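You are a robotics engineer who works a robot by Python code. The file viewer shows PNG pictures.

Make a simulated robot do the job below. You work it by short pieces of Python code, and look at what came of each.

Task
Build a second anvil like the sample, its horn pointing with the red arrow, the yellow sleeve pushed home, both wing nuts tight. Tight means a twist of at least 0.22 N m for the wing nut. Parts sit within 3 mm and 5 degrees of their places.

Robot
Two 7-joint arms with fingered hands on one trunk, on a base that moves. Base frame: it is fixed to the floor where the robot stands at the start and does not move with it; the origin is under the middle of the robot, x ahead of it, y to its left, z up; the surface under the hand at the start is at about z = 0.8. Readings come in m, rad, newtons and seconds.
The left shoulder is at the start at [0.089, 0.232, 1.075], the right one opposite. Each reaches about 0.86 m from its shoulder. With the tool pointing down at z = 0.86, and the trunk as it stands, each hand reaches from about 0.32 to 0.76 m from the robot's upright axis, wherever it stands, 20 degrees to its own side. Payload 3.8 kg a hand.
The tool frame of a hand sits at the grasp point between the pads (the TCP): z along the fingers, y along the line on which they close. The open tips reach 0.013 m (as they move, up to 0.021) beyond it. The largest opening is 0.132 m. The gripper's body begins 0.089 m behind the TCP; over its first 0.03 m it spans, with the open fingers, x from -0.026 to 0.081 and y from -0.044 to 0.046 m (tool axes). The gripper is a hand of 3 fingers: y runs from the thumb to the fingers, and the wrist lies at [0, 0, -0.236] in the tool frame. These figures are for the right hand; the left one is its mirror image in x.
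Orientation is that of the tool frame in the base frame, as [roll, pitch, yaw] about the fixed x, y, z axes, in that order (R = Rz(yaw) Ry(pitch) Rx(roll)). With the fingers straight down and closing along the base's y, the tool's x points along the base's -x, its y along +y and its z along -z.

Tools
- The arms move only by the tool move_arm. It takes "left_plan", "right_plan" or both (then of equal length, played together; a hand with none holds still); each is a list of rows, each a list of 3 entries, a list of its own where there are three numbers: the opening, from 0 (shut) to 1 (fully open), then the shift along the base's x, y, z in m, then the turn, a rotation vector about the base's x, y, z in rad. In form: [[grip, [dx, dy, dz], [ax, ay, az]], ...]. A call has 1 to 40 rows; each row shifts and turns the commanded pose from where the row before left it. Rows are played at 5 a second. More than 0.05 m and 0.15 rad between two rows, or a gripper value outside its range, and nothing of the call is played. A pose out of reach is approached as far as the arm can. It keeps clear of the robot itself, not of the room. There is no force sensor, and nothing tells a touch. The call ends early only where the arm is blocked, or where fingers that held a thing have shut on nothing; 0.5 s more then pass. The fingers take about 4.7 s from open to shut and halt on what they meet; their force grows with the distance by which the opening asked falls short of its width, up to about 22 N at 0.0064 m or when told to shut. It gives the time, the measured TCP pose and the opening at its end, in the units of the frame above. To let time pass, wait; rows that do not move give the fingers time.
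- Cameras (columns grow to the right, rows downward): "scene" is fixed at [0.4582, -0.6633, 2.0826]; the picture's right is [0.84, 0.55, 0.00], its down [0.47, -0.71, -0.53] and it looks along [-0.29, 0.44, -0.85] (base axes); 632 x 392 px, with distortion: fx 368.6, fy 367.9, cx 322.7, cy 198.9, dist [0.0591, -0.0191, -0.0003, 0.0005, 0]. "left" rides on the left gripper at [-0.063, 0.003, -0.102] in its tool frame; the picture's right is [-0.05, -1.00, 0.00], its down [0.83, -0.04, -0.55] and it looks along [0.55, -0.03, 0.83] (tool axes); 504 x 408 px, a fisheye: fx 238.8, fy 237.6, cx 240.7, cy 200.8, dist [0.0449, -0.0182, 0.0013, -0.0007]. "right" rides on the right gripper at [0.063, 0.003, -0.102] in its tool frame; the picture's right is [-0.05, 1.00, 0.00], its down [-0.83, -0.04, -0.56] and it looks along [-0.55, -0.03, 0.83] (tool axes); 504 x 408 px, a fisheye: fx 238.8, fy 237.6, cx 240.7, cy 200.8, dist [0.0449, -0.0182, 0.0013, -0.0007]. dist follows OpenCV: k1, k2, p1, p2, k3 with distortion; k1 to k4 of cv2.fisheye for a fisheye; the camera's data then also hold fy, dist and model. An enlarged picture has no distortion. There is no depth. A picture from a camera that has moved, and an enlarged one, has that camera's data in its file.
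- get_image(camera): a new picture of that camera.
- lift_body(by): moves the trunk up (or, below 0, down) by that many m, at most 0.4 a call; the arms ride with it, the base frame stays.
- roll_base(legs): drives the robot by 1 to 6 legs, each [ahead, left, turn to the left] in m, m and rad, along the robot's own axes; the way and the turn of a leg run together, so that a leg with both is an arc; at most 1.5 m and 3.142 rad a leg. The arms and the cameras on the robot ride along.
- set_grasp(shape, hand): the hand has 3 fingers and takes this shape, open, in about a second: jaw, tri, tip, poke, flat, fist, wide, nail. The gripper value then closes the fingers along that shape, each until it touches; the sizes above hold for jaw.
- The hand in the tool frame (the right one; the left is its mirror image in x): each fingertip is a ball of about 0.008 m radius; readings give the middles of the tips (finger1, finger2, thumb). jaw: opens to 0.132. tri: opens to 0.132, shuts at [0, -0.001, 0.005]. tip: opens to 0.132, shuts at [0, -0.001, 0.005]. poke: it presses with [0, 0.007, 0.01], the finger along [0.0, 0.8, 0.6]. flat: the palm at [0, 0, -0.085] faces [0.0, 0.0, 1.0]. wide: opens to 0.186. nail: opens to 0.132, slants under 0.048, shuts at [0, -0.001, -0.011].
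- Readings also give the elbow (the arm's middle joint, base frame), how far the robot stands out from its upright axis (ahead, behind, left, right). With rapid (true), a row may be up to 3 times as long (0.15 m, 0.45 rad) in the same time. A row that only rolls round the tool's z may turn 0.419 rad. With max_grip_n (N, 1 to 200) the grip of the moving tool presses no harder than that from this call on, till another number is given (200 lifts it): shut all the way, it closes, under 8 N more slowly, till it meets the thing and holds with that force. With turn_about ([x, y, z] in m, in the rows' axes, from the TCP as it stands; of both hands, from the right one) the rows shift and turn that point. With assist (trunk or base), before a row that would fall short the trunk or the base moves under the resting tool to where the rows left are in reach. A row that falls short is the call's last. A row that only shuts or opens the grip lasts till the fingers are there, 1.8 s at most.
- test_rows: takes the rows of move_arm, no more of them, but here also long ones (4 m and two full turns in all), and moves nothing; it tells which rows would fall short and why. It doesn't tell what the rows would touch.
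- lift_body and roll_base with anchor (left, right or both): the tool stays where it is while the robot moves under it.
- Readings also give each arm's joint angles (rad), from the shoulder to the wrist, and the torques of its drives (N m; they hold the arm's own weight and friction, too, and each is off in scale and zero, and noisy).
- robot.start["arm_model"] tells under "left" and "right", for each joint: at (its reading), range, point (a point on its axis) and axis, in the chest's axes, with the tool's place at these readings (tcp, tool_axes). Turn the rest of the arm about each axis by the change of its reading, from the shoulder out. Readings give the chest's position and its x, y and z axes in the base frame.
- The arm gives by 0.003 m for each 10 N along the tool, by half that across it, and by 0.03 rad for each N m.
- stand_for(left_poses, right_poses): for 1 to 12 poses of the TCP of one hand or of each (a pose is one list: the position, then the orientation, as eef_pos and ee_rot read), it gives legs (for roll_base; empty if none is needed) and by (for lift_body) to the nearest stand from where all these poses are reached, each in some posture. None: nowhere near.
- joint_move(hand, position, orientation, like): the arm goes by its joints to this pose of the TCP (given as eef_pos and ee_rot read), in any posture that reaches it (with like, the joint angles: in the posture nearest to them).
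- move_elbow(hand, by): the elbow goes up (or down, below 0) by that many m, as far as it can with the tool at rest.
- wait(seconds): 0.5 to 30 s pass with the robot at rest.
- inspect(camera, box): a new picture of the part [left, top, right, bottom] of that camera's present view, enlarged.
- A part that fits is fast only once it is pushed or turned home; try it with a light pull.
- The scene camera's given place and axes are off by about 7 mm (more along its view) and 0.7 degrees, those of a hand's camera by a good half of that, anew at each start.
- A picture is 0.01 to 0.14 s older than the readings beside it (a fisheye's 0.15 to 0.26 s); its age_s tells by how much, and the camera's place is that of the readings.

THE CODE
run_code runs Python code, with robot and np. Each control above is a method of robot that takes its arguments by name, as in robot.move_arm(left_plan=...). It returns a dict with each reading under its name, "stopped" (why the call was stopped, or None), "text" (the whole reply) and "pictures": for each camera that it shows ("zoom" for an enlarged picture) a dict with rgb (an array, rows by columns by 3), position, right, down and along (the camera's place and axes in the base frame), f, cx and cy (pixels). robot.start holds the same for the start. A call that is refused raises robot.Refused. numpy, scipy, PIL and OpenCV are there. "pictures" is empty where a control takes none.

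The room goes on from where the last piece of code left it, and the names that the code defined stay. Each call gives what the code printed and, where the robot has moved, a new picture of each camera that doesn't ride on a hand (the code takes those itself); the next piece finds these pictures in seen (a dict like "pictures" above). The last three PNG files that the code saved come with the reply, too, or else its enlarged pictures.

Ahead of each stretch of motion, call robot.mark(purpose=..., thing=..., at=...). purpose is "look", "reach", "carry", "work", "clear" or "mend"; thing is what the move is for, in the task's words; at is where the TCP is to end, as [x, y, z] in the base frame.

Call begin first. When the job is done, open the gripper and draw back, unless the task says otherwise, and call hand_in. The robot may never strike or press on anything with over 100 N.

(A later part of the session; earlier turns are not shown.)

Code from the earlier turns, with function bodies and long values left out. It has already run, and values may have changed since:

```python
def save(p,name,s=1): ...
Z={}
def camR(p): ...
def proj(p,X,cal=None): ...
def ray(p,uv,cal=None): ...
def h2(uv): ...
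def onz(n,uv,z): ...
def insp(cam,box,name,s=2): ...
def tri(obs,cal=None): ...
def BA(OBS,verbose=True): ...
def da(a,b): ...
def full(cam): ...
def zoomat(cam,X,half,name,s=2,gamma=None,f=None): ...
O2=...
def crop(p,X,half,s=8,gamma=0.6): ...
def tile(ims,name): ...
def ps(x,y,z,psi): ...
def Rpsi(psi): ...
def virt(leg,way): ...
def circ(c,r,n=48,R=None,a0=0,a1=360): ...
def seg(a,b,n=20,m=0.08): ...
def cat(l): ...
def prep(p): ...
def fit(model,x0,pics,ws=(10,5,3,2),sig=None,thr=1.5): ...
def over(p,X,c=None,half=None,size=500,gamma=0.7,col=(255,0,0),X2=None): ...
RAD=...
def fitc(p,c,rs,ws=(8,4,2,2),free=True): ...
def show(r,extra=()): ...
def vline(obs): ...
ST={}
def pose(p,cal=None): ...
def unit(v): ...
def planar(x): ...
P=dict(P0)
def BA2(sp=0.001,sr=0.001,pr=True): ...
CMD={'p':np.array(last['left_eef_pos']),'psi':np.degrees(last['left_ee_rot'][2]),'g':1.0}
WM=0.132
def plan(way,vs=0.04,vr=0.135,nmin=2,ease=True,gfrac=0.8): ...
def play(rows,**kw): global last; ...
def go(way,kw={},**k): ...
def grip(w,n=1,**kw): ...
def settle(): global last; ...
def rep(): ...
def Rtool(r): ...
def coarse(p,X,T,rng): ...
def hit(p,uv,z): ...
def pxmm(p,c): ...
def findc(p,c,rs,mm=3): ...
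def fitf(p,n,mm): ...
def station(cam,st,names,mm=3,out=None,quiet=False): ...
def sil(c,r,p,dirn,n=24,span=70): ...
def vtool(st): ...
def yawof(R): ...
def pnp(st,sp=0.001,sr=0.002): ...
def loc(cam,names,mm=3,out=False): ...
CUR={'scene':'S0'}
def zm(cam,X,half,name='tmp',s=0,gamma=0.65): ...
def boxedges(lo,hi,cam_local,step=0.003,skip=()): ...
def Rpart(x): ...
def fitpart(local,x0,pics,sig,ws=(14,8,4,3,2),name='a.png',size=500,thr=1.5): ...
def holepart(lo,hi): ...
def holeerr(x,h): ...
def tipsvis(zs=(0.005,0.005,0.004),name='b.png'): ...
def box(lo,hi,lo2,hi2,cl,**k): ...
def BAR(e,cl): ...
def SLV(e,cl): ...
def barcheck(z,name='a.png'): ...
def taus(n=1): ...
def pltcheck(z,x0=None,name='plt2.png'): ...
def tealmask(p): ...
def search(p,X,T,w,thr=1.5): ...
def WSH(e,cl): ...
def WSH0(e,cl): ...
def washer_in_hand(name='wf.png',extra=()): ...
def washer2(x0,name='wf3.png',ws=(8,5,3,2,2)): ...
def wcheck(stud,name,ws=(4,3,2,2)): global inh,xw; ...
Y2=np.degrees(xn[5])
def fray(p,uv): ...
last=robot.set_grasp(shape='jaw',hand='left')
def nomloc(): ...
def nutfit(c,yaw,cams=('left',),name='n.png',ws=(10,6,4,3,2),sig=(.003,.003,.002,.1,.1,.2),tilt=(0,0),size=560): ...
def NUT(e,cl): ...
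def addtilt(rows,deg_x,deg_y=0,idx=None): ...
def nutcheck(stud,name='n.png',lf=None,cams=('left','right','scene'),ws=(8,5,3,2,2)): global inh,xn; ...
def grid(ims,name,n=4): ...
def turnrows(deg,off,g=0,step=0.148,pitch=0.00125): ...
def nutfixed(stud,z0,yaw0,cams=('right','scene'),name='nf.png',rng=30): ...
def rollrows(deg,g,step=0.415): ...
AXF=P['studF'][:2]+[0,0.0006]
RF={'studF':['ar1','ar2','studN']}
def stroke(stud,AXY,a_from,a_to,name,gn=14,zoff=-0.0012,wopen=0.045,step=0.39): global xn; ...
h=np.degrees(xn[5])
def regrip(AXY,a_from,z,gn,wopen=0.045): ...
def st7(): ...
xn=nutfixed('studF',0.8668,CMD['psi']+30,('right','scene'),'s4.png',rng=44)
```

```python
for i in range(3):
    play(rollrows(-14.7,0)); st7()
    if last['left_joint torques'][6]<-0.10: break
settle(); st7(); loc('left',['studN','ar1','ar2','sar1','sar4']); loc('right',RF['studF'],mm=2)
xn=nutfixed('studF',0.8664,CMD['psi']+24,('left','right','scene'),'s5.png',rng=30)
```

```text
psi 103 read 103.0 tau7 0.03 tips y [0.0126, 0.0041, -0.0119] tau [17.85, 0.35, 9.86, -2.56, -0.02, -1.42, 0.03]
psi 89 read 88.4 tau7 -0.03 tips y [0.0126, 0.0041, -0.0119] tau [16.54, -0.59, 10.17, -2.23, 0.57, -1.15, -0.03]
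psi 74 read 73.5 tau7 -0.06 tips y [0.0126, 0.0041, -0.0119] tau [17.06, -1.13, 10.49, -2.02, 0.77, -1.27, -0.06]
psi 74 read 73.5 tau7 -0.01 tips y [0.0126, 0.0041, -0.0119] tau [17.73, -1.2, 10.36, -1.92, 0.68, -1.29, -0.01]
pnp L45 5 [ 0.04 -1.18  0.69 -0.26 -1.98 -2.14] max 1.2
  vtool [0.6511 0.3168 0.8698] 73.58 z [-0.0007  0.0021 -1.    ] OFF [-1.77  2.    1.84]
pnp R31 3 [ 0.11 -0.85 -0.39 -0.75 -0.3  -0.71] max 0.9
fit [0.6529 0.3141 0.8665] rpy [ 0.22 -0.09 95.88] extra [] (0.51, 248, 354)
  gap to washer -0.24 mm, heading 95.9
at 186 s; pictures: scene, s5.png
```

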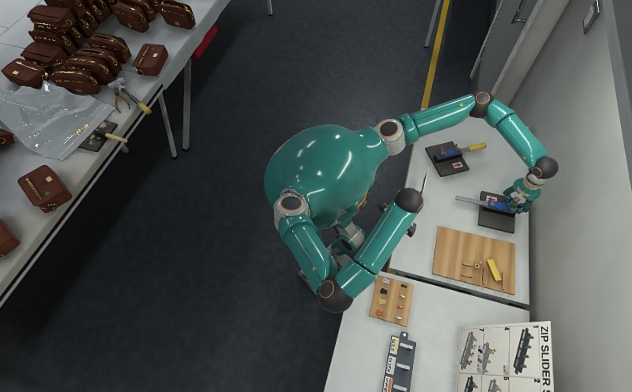

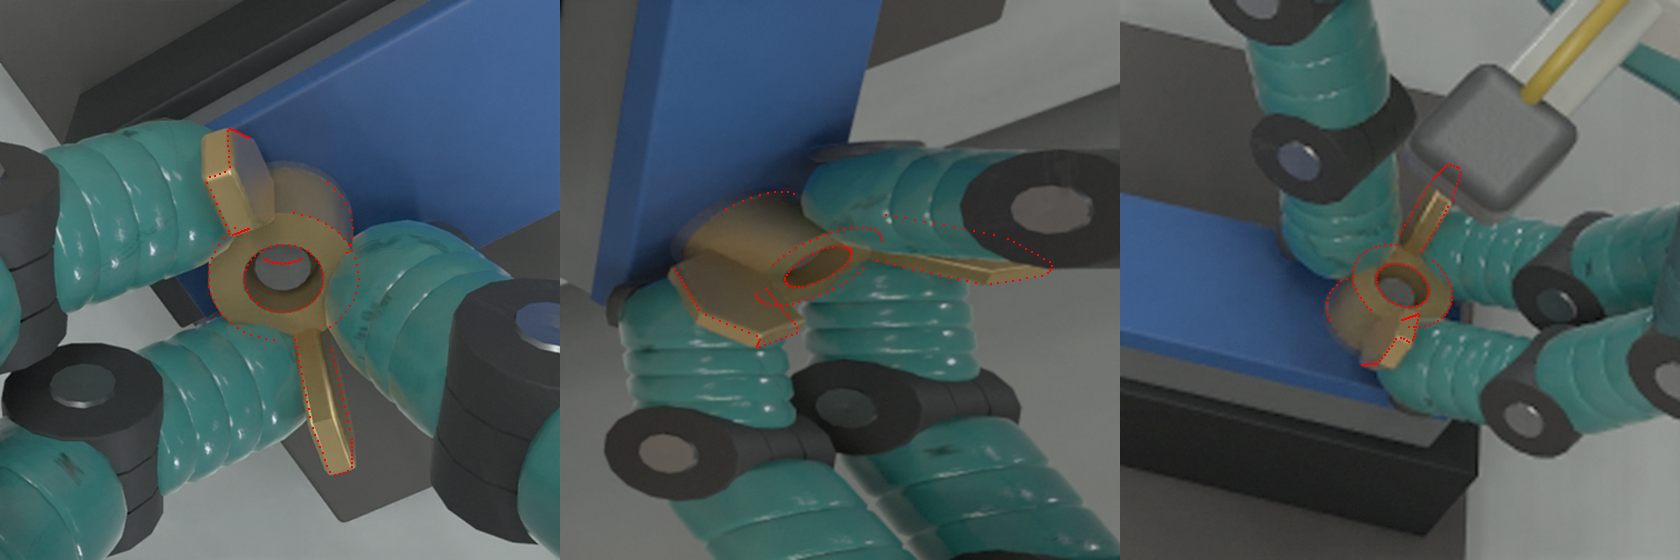

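```python
play(regrip(AXF,276,0.8678,200),max_grip_n=200); st7()
for i in range(10):
    play(rollrows(-12,0)); st7()
    if last['left_joint torques'][6]<-0.11: break
settle(); st7(); loc('left',['studN','ar1','ar2','ar3','ar4']); loc('right',RF['studF'],mm=2)
xn=nutfixed('studF',0.8663,CMD['psi']+10,('left','right','scene'),'s6.png',rng=20)
```

```text
psi 276 read 275.9 tau7 -0.04 tips y [0.0092, 0.0089, -0.0132] tau [15.55, -1.05, 7.86, -2.88, -0.06, 0.07, -0.04]
psi 264 read 263.8 tau7 0.00 tips y [0.0092, 0.0089, -0.012] tau [16.46, -0.08, 8.2, -2.96, -0.12, 0.06, 0.0]
psi 252 read 251.6 tau7 -0.08 tips y [0.0092, 0.0089, -0.012] tau [15.75, -0.43, 8.6, -2.98, -0.05, 0.1, -0.08]
psi 240 read 239.6 tau7 -0.05 tips y [0.0092, 0.0089, -0.012] tau [15.44, 1.82, 8.29, -3.3, -0.35, 0.36, -0.05]
psi 228 read 227.7 tau7 -0.05 tips y [0.0092, 0.0089, -0.012] tau [15.01, 2.41, 8.05, -3.15, -0.57, 0.44, -0.05]
psi 216 read 215.8 tau7 -0.07 tips y [0.0092, 0.0089, -0.012] tau [15.2, 1.52, 8.1, -3.05, -0.46, 0.35, -0.07]
psi 204 read 203.9 tau7 -0.09 tips y [0.0092, 0.0089, -0.012] tau [15.11, 1.55, 8.1, -3.14, -0.42, 0.52, -0.09]
psi 192 read 191.8 tau7 -0.07 tips y [0.0092, 0.0089, -0.012] tau [15.21, 2.48, 8.18, -3.59, -0.83, 0.14, -0.07]
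psi 180 read 179.9 tau7 -0.11 tips y [0.0092, 0.0081, -0.012] tau [15.55, 2.16, 8.02, -4.12, -0.82, 0.07, -0.11]
psi 168 read 167.9 tau7 -0.08 tips y [0.0092, 0.0069, -0.0129] tau [15.9, 1.38, 8.44, -3.83, -0.69, -0.06, -0.08]
psi 156 read 156.1 tau7 -0.14 tips y [0.0092, 0.0053, -0.0129] tau [16.05, 2.39, 9.06, -3.49, -0.91, -0.65, -0.14]
psi 156 read 156.1 tau7 -0.10 tips y [0.0092, 0.0053, -0.0129] tau [16.58, 2.02, 8.8, -3.86, -0.9, -0.59, -0.1]
L46 ar2 [-1.   -2.74] dr 0.0 (0.04, 9, 9) BAD
L46 ar3 [-1.19 -2.46] dr 0.0 (0.55, 4, 6) BAD
pnp L46 3 [ 0.17  1.69  1.08  0.08 -0.66 -1.66] max 1.7
  vtool [0.652  0.3128 0.8713] 156.05 z [-0.0033  0.0025 -1.    ] OFF [-0.87 -1.95  3.47]
pnp R32 3 [ 0.36 -0.15  0.85 -0.97  0.21  0.48] max 0.9
fit [0.6529 0.3142 0.8661] rpy [ -0.13  -0.89 166.13] extra [] (0.43, 163, 212)
  gap to washer -0.58 mm, heading 166.1
at 199 s; pictures: scene, s6.png
```

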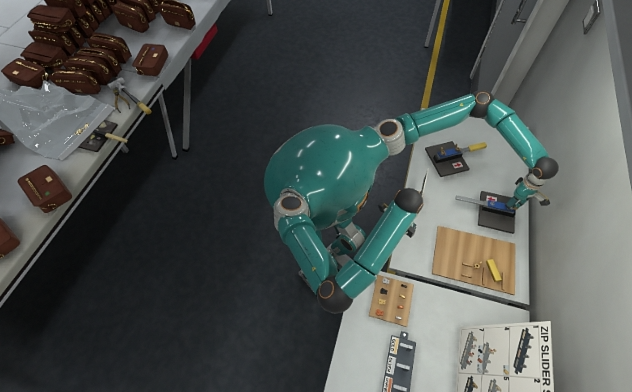

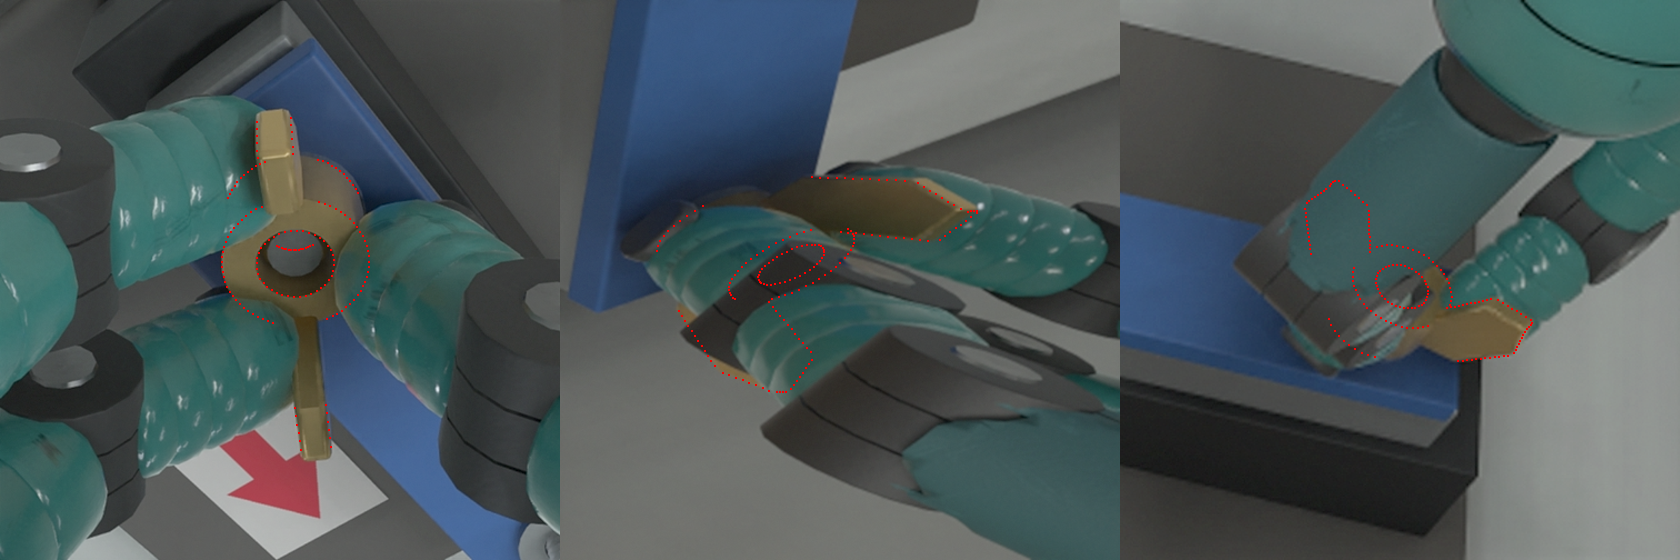

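```python
def lagm(stud,z,name=None,rng=40):
    global xn
    nomloc(); c=np.r_[P[stud][:2],z]; p=zm('left',c,30); c2,_,q,_=findc(p,c,[.0042],3)
    t,R=ST[CUR['left']]; ST[CUR['left']]=(t-(c2-c),R)
    import io,contextlib
    with contextlib.redirect_stdout(io.StringIO()): xn=nutfixed(stud,z,CMD['psi']+rng-6,('left',),name,rng=rng)
    print('    nut heading %.1f lag %.1f'%(np.degrees(xn[5]),np.degrees(xn[5])-CMD['psi']))
for i in range(7):
    play(rollrows(-11.7,0)); st7(); lagm('studF',0.8661,'s7.png')
    if last['left_joint torques'][6]<-0.25: break
```

```text
psi 144 read 144.2 tau7 -0.17 tips y [0.01, 0.0053, -0.0135] tau [16.51, 0.91, 8.46, -3.05, -0.6, -0.76, -0.17]
    nut heading 156.4 lag 12.1
psi 133 read 132.8 tau7 -0.22 tips y [0.01, 0.0045, -0.0126] tau [15.4, -0.15, 8.59, -3.24, -0.42, -0.77, -0.22]
    nut heading 146.9 lag 14.3
psi 121 read 121.2 tau7 -0.19 tips y [0.0101, 0.0045, -0.0126] tau [15.06, -0.51, 8.89, -2.92, -0.23, -0.9, -0.19]
    nut heading 137.7 lag 16.8
psi 109 read 109.7 tau7 -0.25 tips y [0.0101, 0.0018, -0.0067] tau [13.84, -0.38, 8.29, -1.35, 0.36, -0.65, -0.25]
    nut heading 132.2 lag 23.0
psi 98 read 97.9 tau7 -0.32 tips y [0.0122, 0.0018, -0.0067] tau [12.69, -1.04, 7.19, -1.97, 0.05, -0.43, -0.32]
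    nut heading 122.5 lag 25.0
at 201 s; pictures: scene, s7.png
```

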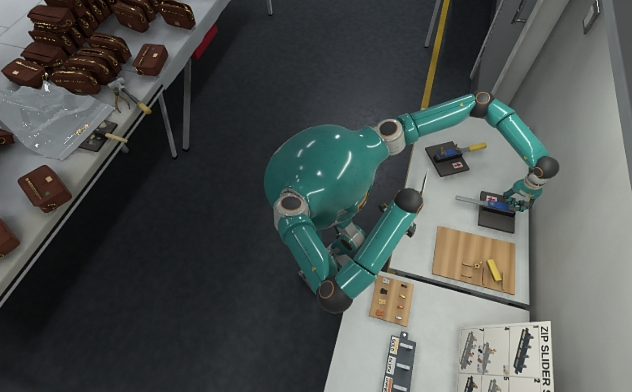

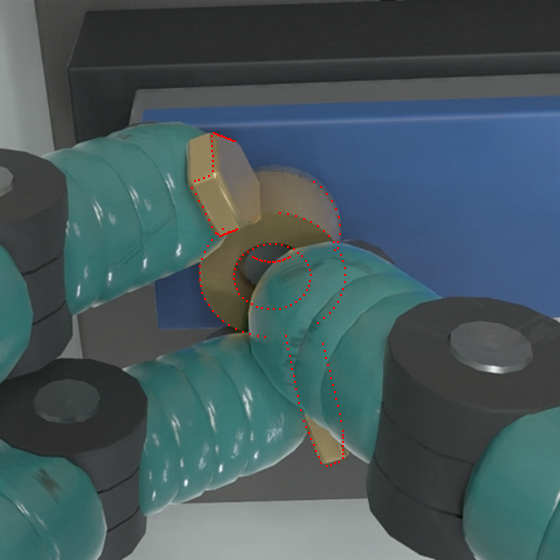

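```python
for i in range(2):
    play(rollrows(-11,0)); st7()
    if last['left_joint torques'][6]<-0.42: break
settle(); st7(); loc('left',['studN','ar1','ar2','sar1','sar4']); loc('right',RF['studF'],mm=2)
xn=nutfixed('studF',0.866,CMD['psi']+30,('left','right','scene'),'s8.png',rng=24)
```

```text
psi 87 read 87.2 tau7 -0.39 tips y [0.0124, 0.0018, -0.0067] tau [12.8, -0.86, 7.37, -1.91, 0.12, -0.54, -0.39]
psi 76 read 76.1 tau7 -0.46 tips y [0.0127, 0.0009, -0.0067] tau [12.85, -0.81, 7.41, -1.82, 0.1, -0.53, -0.46]
psi 76 read 75.9 tau7 -0.44 tips y [0.0127, 0.0009, -0.0067] tau [13.62, -0.72, 7.36, -1.27, 0.31, -0.55, -0.44]
pnp L52 5 [-0.09 -1.    0.16 -0.9  -1.68 -1.69] max 1.0
  vtool [0.6523 0.3153 0.874 ] 75.97 z [ 0.0005  0.0001 -1.    ] OFF [-0.55  0.47  6.2 ]
pnp R33 3 [ 0.1  -0.4   0.66 -0.53 -0.29  0.38] max 0.7
fit [0.6529 0.3141 0.8659] rpy [ -0.11   0.62 104.55] extra [] (0.46, 199, 261)
  gap to washer -0.76 mm, heading 104.6
at 203 s; pictures: scene, s8.png
```

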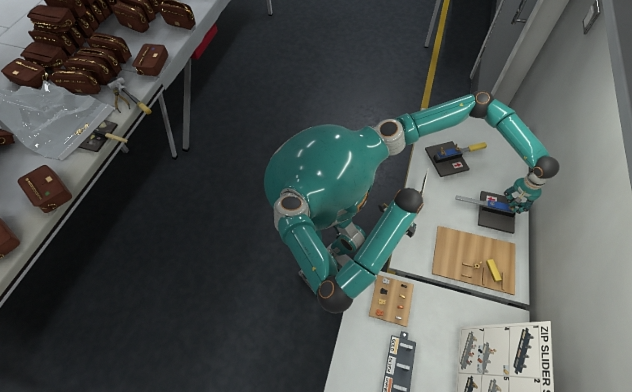

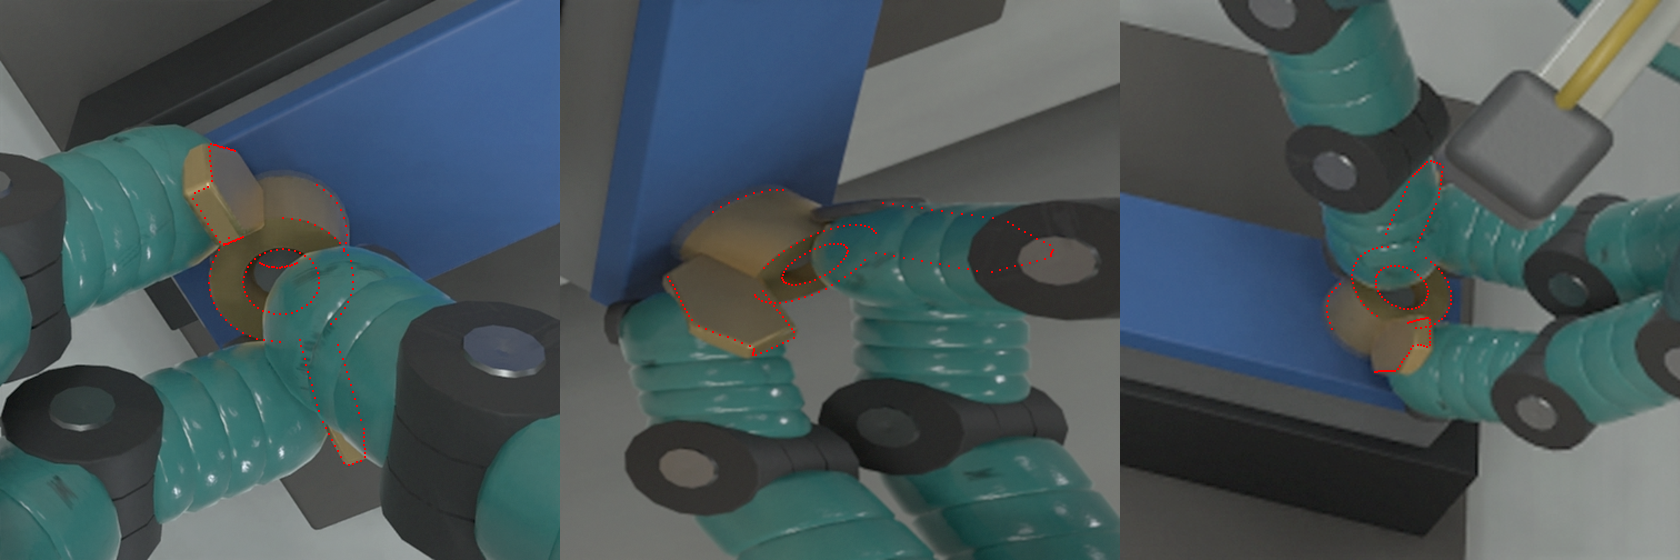

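```python
robot.mark(purpose='clear',thing='first wing nut',at=(CMD['p']+[0,0,0.035]).tolist())
play([[0.026/WM,[0,0,0.002],[0,0,0.05]],[0.030/WM,[0,0,0],[0,0,0]]],max_grip_n=10); print(last['left_width'])
OFF=np.array([0.000,0.001,0.0022]); p0=CMD['p'].copy(); a0=CMD['psi']; a1=Y2+0.2
tg=np.r_[P['nut2'][:2],0.850]-OFF-Rpsi(a1).apply([0,0.0042,0])
robot.mark(purpose='reach',thing='second wing nut',at=[*P['nut2'][:2].tolist(),0.822])
rows=plan([(p0+[0,0,0.026],a0),(p0+[-0.002,-0.03,0.04],a0),(tg+[0.002,0.03,0.018],a1+1,0.018),(tg,a1,0.0135)],vs=0.028)
print(robot.test_rows(left_plan=rows)['text']); play(rows); settle(); rep()
loc('right',['ar1','ar2','studN'],mm=2)
xF=nutfixed('studF',0.866,104.6,('right',),'nF.png',rng=10); P['nutF']=np.r_[P['studF'][:2],xF[2]]; RAD['nutF']=[.0042]
loc('left',['nut2','studN','nutF'],out='l')
zm('left',P['nut2'],80,'w',2); tv=tipsvis(name=None)
print('tips u',(tv-P['nut2'])@Rpsi(Y2).apply([1,0,0])*1e3,'v',(tv-P['nut2'])@Rpsi(Y2).apply([0,1,0])*1e3)
```

```text
0.0316
every row is in reach
left fingertips at the last pose, as now bent (base frame): [[0.652, 0.024, 0.843], [0.658, 0.048, 0.844], [0.61, 0.051, 0.845]]
t 208.5 cmd [0.6335 0.0439 0.8478] 71.92 | read [0.6341, 0.0431, 0.8476] [3.139, -0.005, 1.254] 71.85 w 0.0129
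  tips [[-0.0113, 0.0151, 0.0066], [0.0114, 0.0145, 0.0048], [0.0003, -0.0166, 0.0044]] q [2.206, 1.08, -1.726, 1.503, -1.283, 1.339, -2.386] tau [21.65, 3.42, 7.82, -2.41, 0.03, -0.13, 0.0] elbow [0.469, 0.2832, 1.1457] chest [0.0646, -0.0136, 1.0561]
pnp R34 3 [ 0.34 -0.12  0.92 -1.17  0.13  0.65] max 0.9
fit [0.6529 0.3141 0.8662] rpy [  0.02   0.01 107.5 ] extra [] (0.25, 151, 182)
  gap to washer -0.46 mm, heading 107.5
L53 studN [-3.34  0.14] dr 0.0 (0.48, 15, 23) BAD
pnp L53 2 [ 0.88  0.72  1.26  1.33 -0.69  0.71] max 1.3
  vtool [0.6338 0.0448 0.8497] 71.9 z [ 0.0062  0.0038 -1.    ] OFF [0.21 0.91 1.93]
tip in vtool [-11.5  15.5   7.6] (0.99, 16, 32)
tip in vtool [11.6 15.9  7.7] (0.55, 20, 28)
tip in vtool [  0.3 -16.6   8. ] (0.0, 3, 3)
tips u [-11.4529  11.6739   0.232 ] v [ 11.5957  11.9257 -20.5483]
at 208 s; pictures: scene, nF.png, l.png, w.png
```

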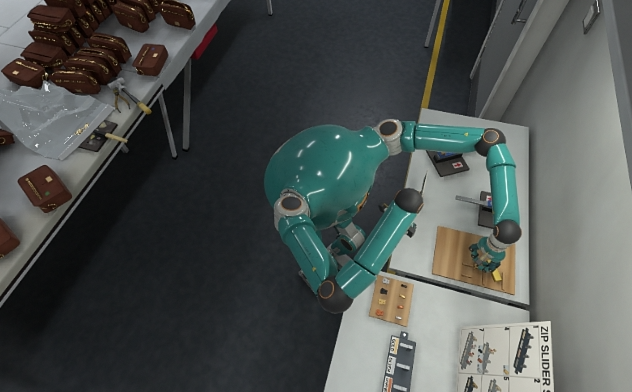

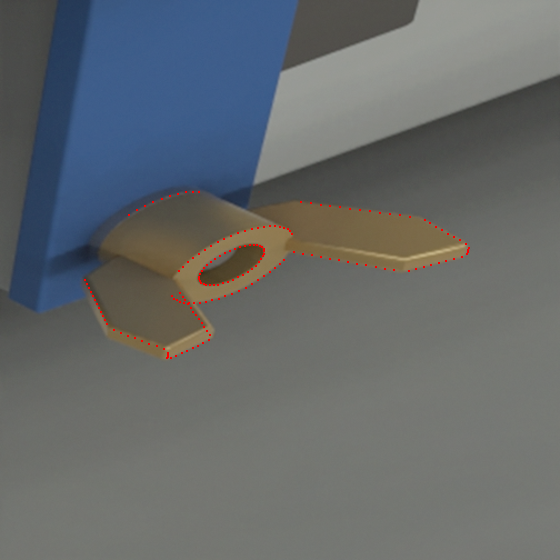

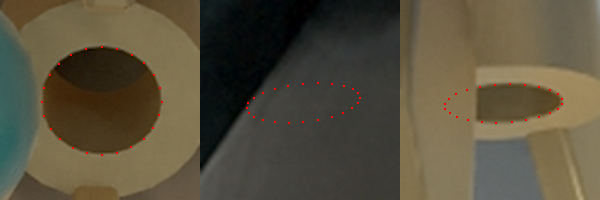

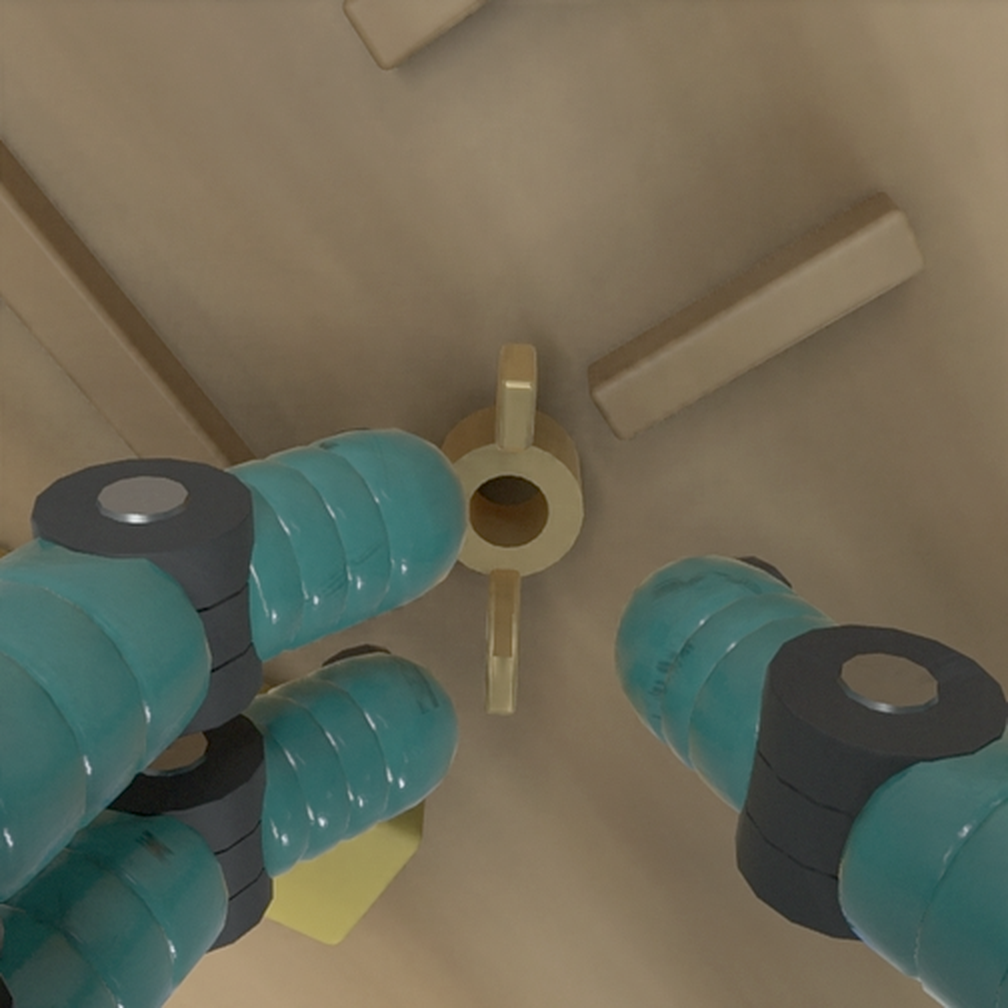

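```python
t,R=vtool(CUR['left']); p0=CMD['p']+Rpsi(Y2).apply([-0.0001,-0.0008,0]); fa=full('left')
go([(p0-[0,0,0.008],CMD['psi']),(np.r_[p0[:2],0.8228],CMD['psi'])],vs=0.005); settle(); rep()
loc('left',['nut2']); t,R=vtool(CUR['left']); print(R.T@(P['nut2']-t))
fb=full('left'); save({'rgb':np.clip(128+3*(fb['rgb'].astype(float)-fa['rgb']),0,255)},'d.png',1.5)
zm('left',P['nut2'],70,'w',1.5); zm('scene',P['nut2'],12,'s',1.5);
```

```text
t 210.7 cmd [0.6328 0.0441 0.8228] 71.92 | read [0.6335, 0.0429, 0.8239] [3.139, -0.005, 1.254] 71.85 w 0.013
  tips [[-0.0113, 0.0151, 0.0066], [0.0121, 0.0136, 0.0054], [0.0003, -0.0166, 0.0044]] q [2.166, 1.072, -1.733, 1.513, -1.312, 1.295, -2.37] tau [21.01, 3.04, 7.56, -2.55, -0.03, -0.1, -0.01] elbow [0.4712, 0.2832, 1.1327] chest [0.0645, -0.0136, 1.0561]
pnp L54 1 [ 1.08  0.79  0.64  0.47 -0.45 -0.19] max 1.1
  vtool [0.6328 0.0444 0.8266] 71.88 z [ 0.0045  0.0027 -1.    ] OFF [0.06 0.3  3.81]
[0.0007 0.0047 0.0064]
at 211 s; pictures: scene, d.png, w.png, s.png
```

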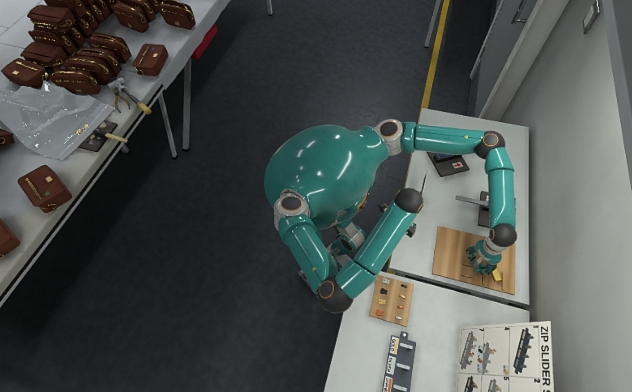

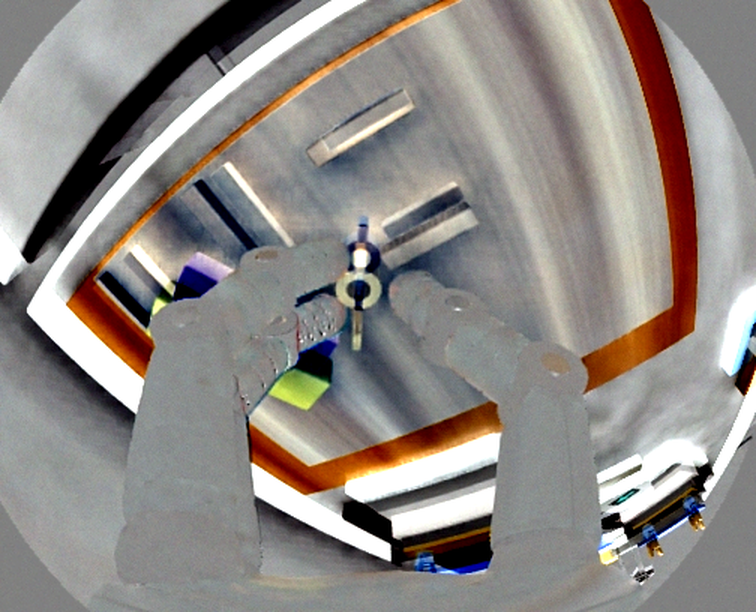

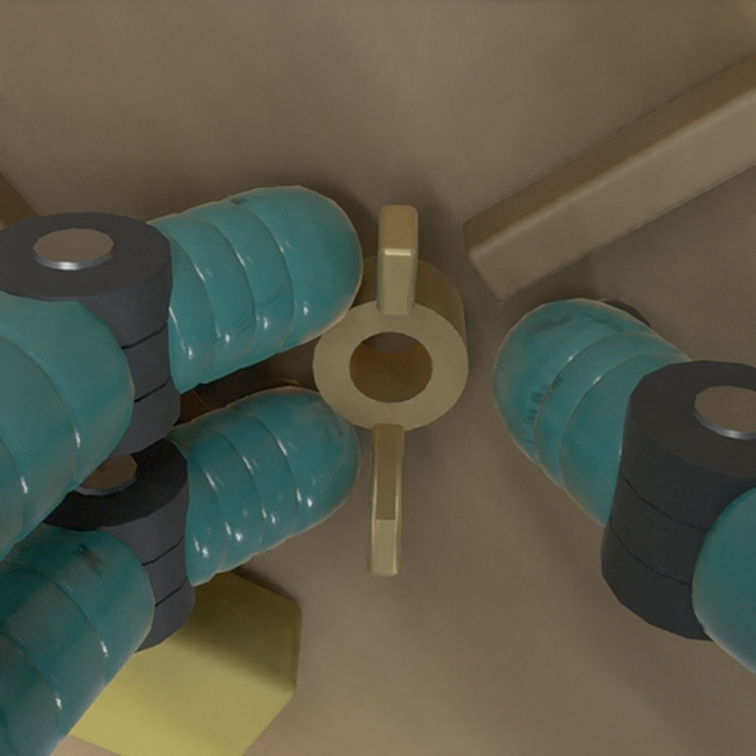

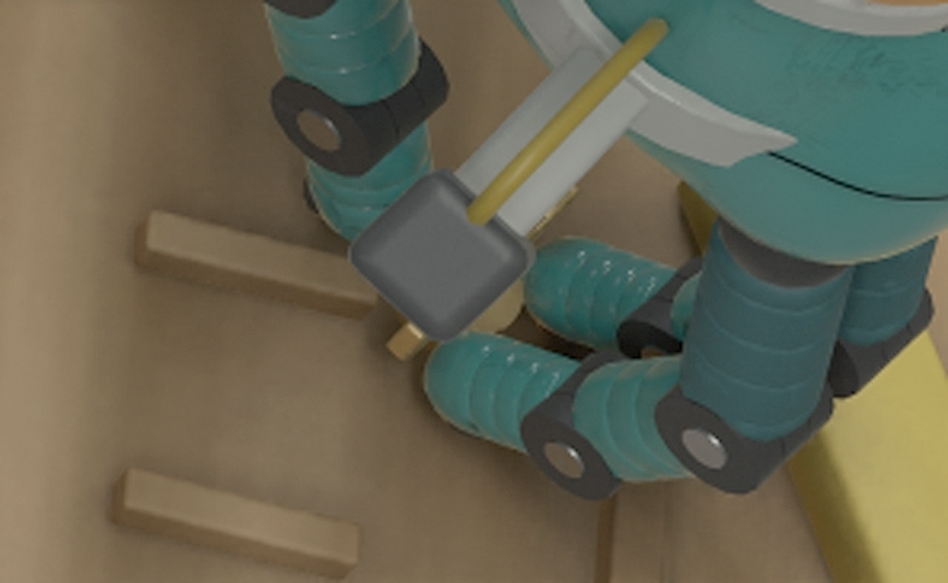

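```python
go([(CMD['p']+Rpsi(Y2).apply([0.0002,-0.0016,0])-[0,0,0.002],CMD['psi'])],vs=0.0015,ease=False); rep()
grip(0,2,max_grip_n=10); settle(); rep()
nomloc(); t,R=vtool(CUR['left']); xn,inh=nutfit(t+R@[0,0.004,0.004],CMD['psi']+1,('left',),ws=(16,10,6,4,3,2),size=700,name='m1.png')
```

```text
t 211.6 cmd [0.6313 0.0448 0.8208] 71.92 | read [0.6318, 0.0439, 0.8234] [3.136, -0.005, 1.255] 71.91 w 0.0134
  tips [[-0.0113, 0.0151, 0.0066], [0.0115, 0.0153, 0.0056], [0.0003, -0.0166, 0.0044]] q [2.164, 1.075, -1.733, 1.52, -1.314, 1.292, -2.365] tau [19.66, 2.7, 7.26, -2.29, 0.09, -0.13, -0.03] elbow [0.4696, 0.2886, 1.1345] chest [0.0645, -0.0136, 1.0561]
t 213.1 cmd [0.6313 0.0448 0.8208] 71.92 | read [0.6313, 0.0438, 0.8216] [3.14, -0.006, 1.252] 71.73 w 0.0084
  tips [[-0.0121, 0.0096, 0.0039], [0.0122, 0.0118, 0.0055], [-0.0002, -0.0121, 0.0036]] q [2.162, 1.073, -1.735, 1.522, -1.314, 1.292, -2.367] tau [21.04, 2.94, 7.48, -2.36, -0.07, -0.28, 0.02] elbow [0.4718, 0.2846, 1.1341] chest [0.0645, -0.0135, 1.0561]
fit [0.634  0.0438 0.8196] rpy [ 1.55 -0.43 69.19] extra [] (0.31, 105, 117)
  in hand [0.45 3.82 3.43] axis in hand [-0.28  1.61] axis world [ 1.3  -0.95]
at 213 s; pictures: scene, m1.png
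```

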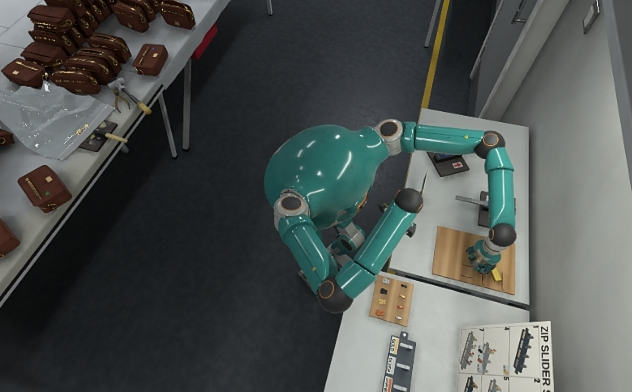

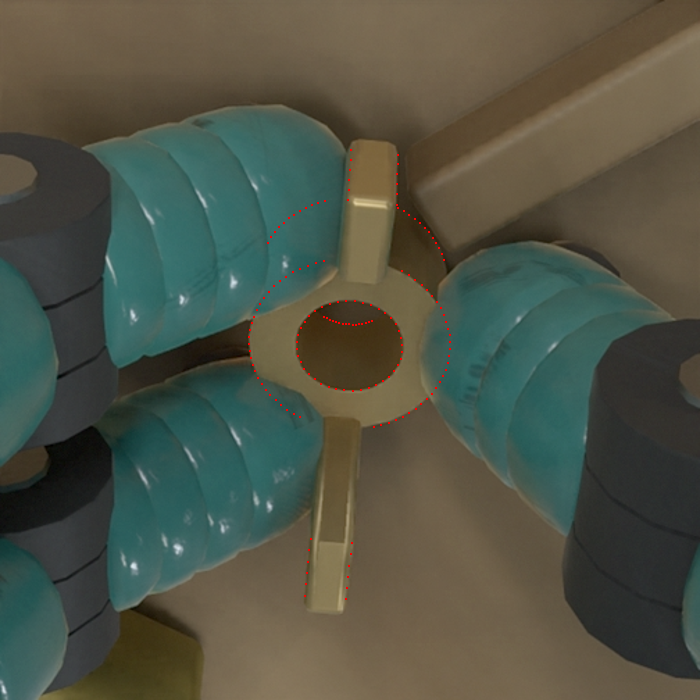

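```python
robot.mark(purpose='carry',thing='second wing nut',at=[*P['studN'][:2].tolist(),0.873])
OFF=np.array([0.0005,-0.0005,0.0023]); a0=CMD['psi']; a1=229; p0=CMD['p'].copy()
tg=P['studN']+[0,0,0.004]-OFF-Rpsi(a1).apply([0.0003,0.004,0.0138])
rows=[[0,[0,0,0.005],[0,0,0]],[0,[0,0,0.01],[0,0,0]]]; CMD['p']=p0+[0,0,0.015]
r2=plan([(p0+[-0.002,0.008,0.04],a0+6),([0.605,0.19,0.895],a0+100),(tg+[0.002,-0.02,0.016],a1-6),(tg+[0,0,0.003],a1)],vs=0.028,vr=0.145)
rows+=addtilt(r2,-1.8,0,range(1,len(r2)-2)); TILT=[-1.8,0]; CMD['p']=p0
rows+=[[0,[0,0,-0.0015],[0,0,0]]]*2
print(len(rows),robot.test_rows(left_plan=rows)['text']); play(rows); settle(); rep()
RF['studN']=['ar1','ar2','nutF']
def nutcheck(stud,name='n.png',lf=None,cams=('left','right','scene'),ws=(8,5,3,2,2),dy=-2):
    global xn,inh
    loc('left',lf or ['nutF','ar1','ar2','ar3','sar1','sar4'],out='l'); loc('right',RF[stud],mm=2,out='r')
    t,R=vtool(CUR['left']); xn,inh=nutfit(t+R@inh,CMD['psi']+dy,cams,name,ws=ws)
    e=xn[:3]-Rpart(xn)[:,2]*0.0103-P[stud]; print('bottom err',(e*1e3).round(2)); return e
e=nutcheck('studN','m2.png')
```

```text
25 every row is in reach
left fingertips at the last pose, as now bent (base frame): [[0.593, 0.308, 0.877], [0.576, 0.291, 0.876], [0.602, 0.285, 0.877]]
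t 218.8 cmd [0.5925 0.2936 0.8794] 229.0 | read [0.5925, 0.2924, 0.8809] [3.111, -0.004, -2.293] 228.62 w 0.0084
  tips [[-0.0121, 0.0096, 0.0039], [0.0122, 0.0118, 0.0055], [-0.0002, -0.0121, 0.0036]] q [2.393, 1.714, -1.979, 1.742, -1.285, 1.414, -0.052] tau [13.13, -3.22, 8.07, -2.39, 0.01, -0.06, 0.0] elbow [0.3491, 0.4487, 1.1651] chest [0.0645, -0.0135, 1.0566]
pnp L56 6 [-1.09  0.16  1.11  0.08  1.83  1.03] max 1.1
  vtool [0.5941 0.2929 0.8824] 228.74 z [-0.0254  0.0181 -0.9995] OFF [ 1.54 -0.71  2.99]
pnp R35 3 [ 0.21  0.1   0.51 -1.35 -1.14  0.73] max 0.7
fit [0.5908 0.2951 0.8792] rpy [  0.2   -0.59 226.68] extra [] (0.65, 206, 302)
  in hand [0.48 3.78 3.39] axis in hand [-0.42  1.96] axis world [0.26 0.57]
bottom err [ 0.97 -0.52  4.92]
at 219 s; pictures: scene, l.png, r.png, m2.png
```

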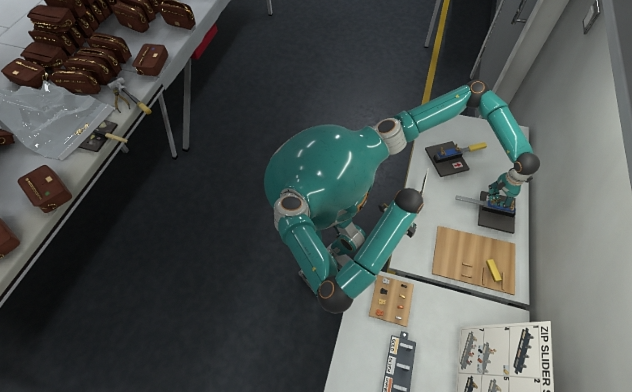

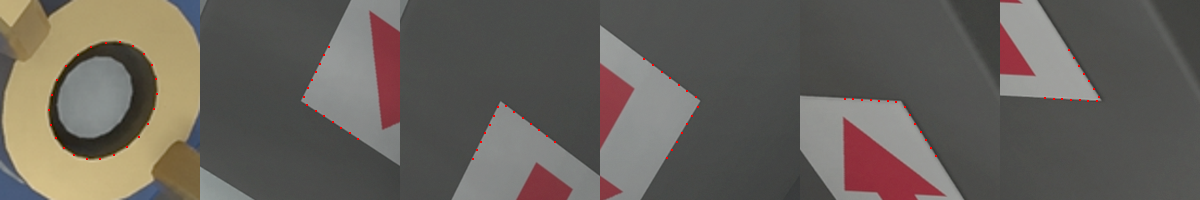

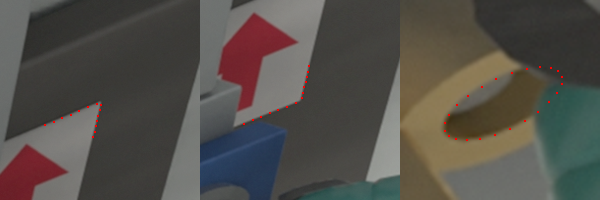

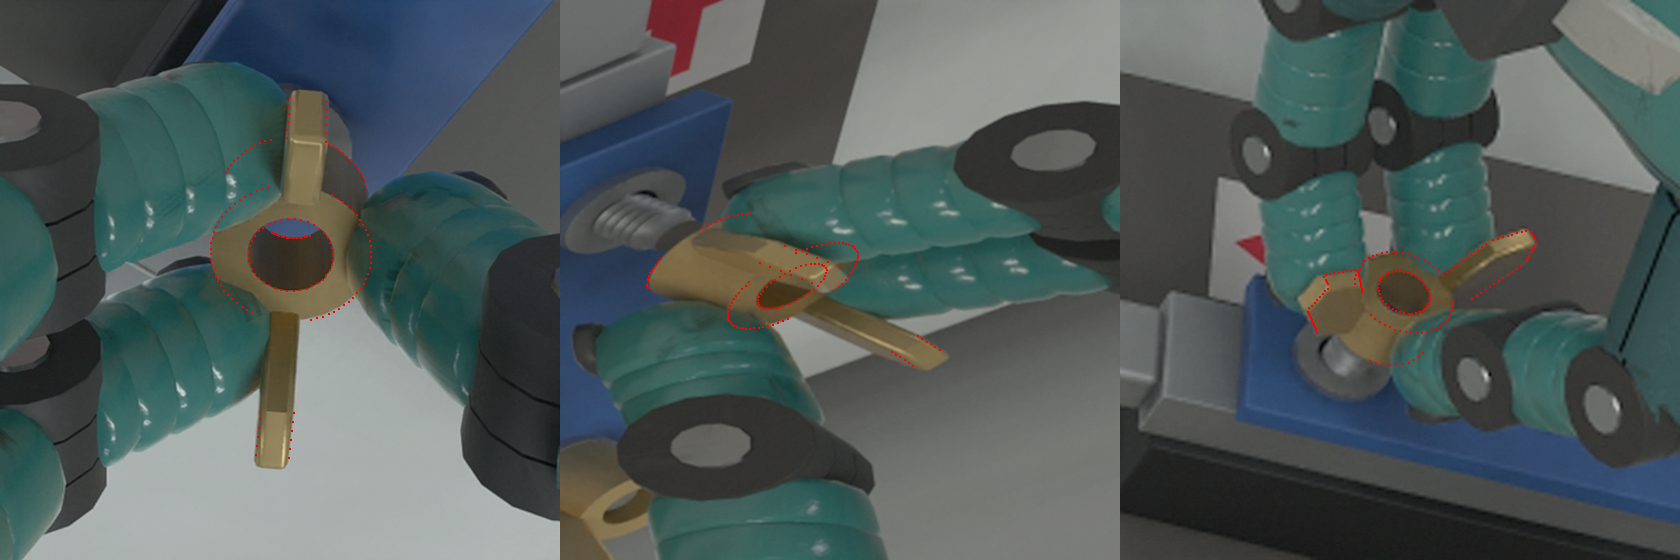

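```python
p0=CMD['p']-[e[0],e[1],0]
go([(p0-[0,0,0.0038],CMD['psi'])],vs=0.002,ease=False); settle()
e=nutcheck('studN','m3.png'); assert np.hypot(*e[:2])<0.0008
p0=CMD['p']-[e[0]*0.8,e[1]*0.8,0]
go([(p0-[0,0,0.0008],CMD['psi']),(p0-[0,0,e[2]+0.0034],CMD['psi'])],vs=0.0012,ease=False); settle(); rep()
e=nutcheck('studN','m4.png')
```

```text
pnp L57 6 [-0.58 -0.06  0.54 -0.24 -0.56  1.31] max 0.7
  vtool [0.5927 0.2931 0.8787] 228.71 z [-0.0256  0.0183 -0.9995] OFF [ 1.07 -1.02  3.03]
R36 nutF [-0.61 -0.48] dr -0.0 (0.06, 24, 24) BAD
pnp R36 2 [ 0.35  0.21 -0.02  0.04  0.24 -0.18] max 0.4
fit [0.5894 0.2953 0.8753] rpy [ -0.24  -0.47 226.32] extra [] (0.62, 213, 300)
  in hand [0.52 3.75 3.45] axis in hand [-0.28  1.54] axis world [0.5  0.18]
bottom err [-0.52 -0.29  1.1 ]
t 221.5 cmd [0.592  0.2944 0.8711] 229.0 | read [0.5913, 0.2935, 0.8743] [3.111, -0.006, -2.291] 228.74 w 0.0085
  tips [[-0.0121, 0.0096, 0.0039], [0.0122, 0.0118, 0.0055], [-0.0002, -0.0121, 0.0036]] q [2.377, 1.714, -1.981, 1.749, -1.292, 1.393, -0.051] tau [10.55, -3.18, 6.75, -1.92, 0.09, -0.28, 0.01] elbow [0.3479, 0.4527, 1.1642] chest [0.0633, -0.0138, 1.0588]
pnp L58 6 [-0.2   0.23  0.2   0.6   0.09 -0.24] max 0.4
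  vtool [0.5932 0.2934 0.8754] 228.73 z [-0.0241  0.0179 -0.9995] OFF [ 1.18 -1.01  4.25]
R37 nutF [2.2  1.51] dr 0.0 (0.0, 3, 3) BAD
pnp R37 2 [ 0.07 -0.11  0.05  0.05 -0.47 -0.19] max 0.2
fit [0.5899 0.2955 0.8725] rpy [  0.22   0.66 226.24] extra [] (0.57, 202, 298)
  in hand [0.55 3.83 3.03] axis in hand [0.8  1.96] axis world [-0.62 -0.33]
bottom err [ 0.15  0.07 -1.77]
at 221 s; pictures: scene, l.png, r.png, m4.png
```

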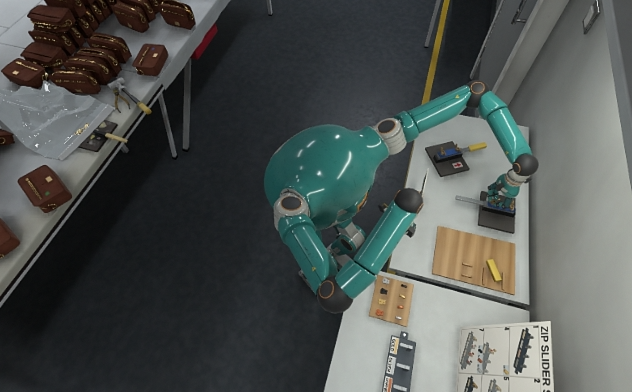

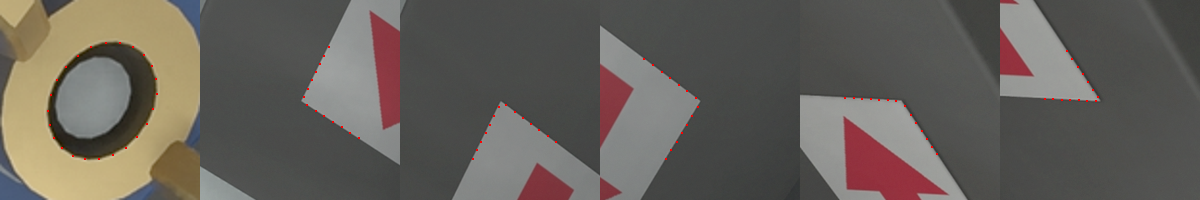

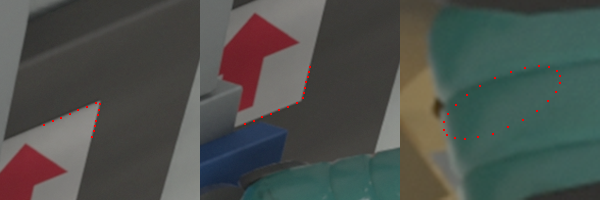

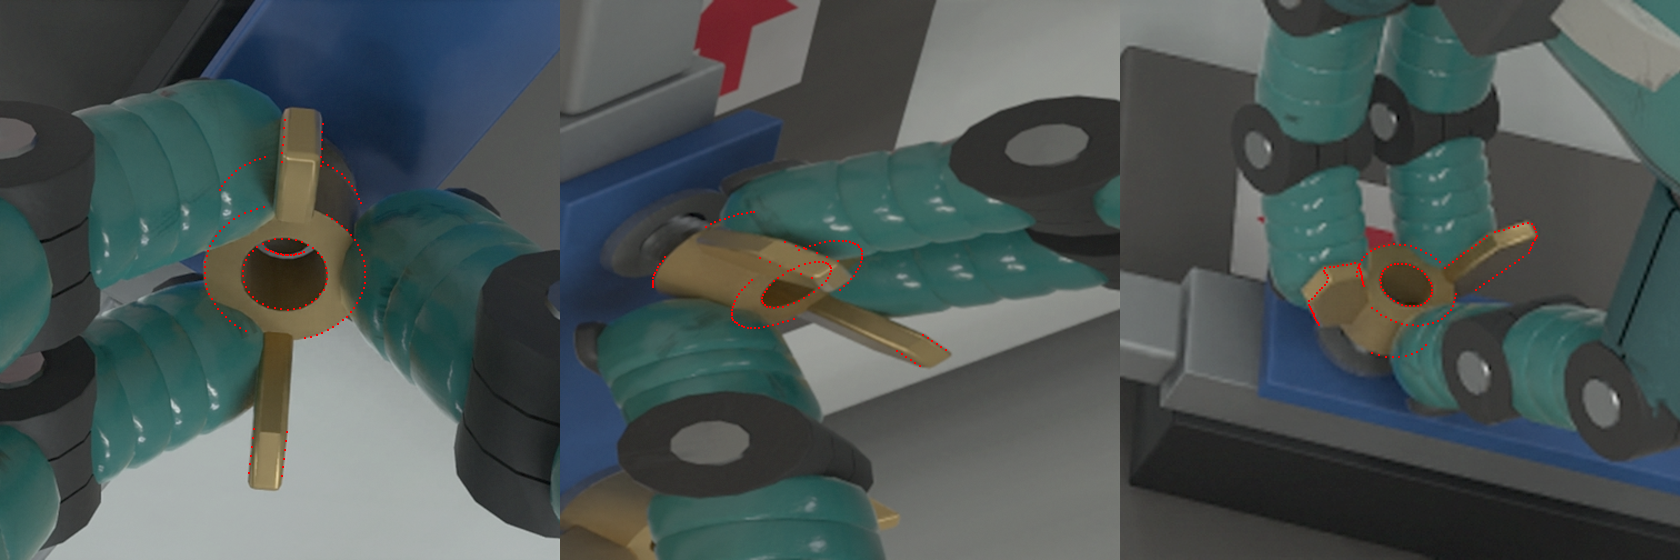

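```python
robot.mark(purpose='work',thing='second wing nut',at=[*P['studN'][:2].tolist(),0.868])
NO=np.array([0.0004,0.0027,0]); RF['studN']=['ar1','ar2']
rows=turnrows(-165,NO); print(robot.test_rows(left_plan=rows)['text'])
play(rows); st7(); settle(); rep()
loc('left',['ar1','ar2','sar1','sar4','nutF'],out='l'); loc('right',RF['studN'],mm=2,out='r')
xn=nutfixed('studN',0.8719,CMD['psi']+6,('left','right','scene'),'m5.png',rng=20)
```

```text
every row is in reach
left fingertips at the last pose, as now bent (base frame): [[0.591, 0.281, 0.869], [0.603, 0.302, 0.868], [0.577, 0.301, 0.869]]
psi 64 read 63.7 tau7 -0.06 tips y [0.0104, 0.0104, -0.0121] tau [10.48, -2.26, 8.21, -1.33, 0.36, -0.83, -0.06]
t 226.3 cmd [0.5871 0.2967 0.8706] 64.0 | read [0.5872, 0.2972, 0.8739] [3.112, -0.005, 1.112] 63.71 w 0.0086
  tips [[-0.0121, 0.0104, 0.0037], [0.0117, 0.0104, 0.004], [-0.0002, -0.0121, 0.0036]] q [2.272, 1.782, -1.85, 1.819, -1.337, 1.367, -2.908] tau [11.11, -2.63, 7.94, -1.52, 0.4, -0.79, -0.03] elbow [0.3331, 0.4628, 1.1556] chest [0.0632, -0.0135, 1.0591]
L59 ar1 [ 1.41 -5.27] dr 0.0 (0.08, 12, 13) BAD
L59 nutF [-1.44  2.35] dr 0.0 (0.0, 3, 3) BAD
pnp L59 3 [ 0.39 -1.04 -0.06  0.79 -0.1  -0.75] max 1.0
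  vtool [0.5863 0.2968 0.8747] 63.72 z [ 0.0303 -0.0095 -0.9995] OFF [-0.75  0.13  4.11]
pnp R38 2 [ 0.26  0.12 -0.    0.07 -0.09 -0.07] max 0.3
fit [0.5899 0.2956 0.8719] rpy [-0.08 -1.06 66.01] extra [] (0.42, 214, 285)
  gap to washer 5.23 mm, heading 66.0
at 226 s; pictures: scene, l.png, r.png, m5.png
```

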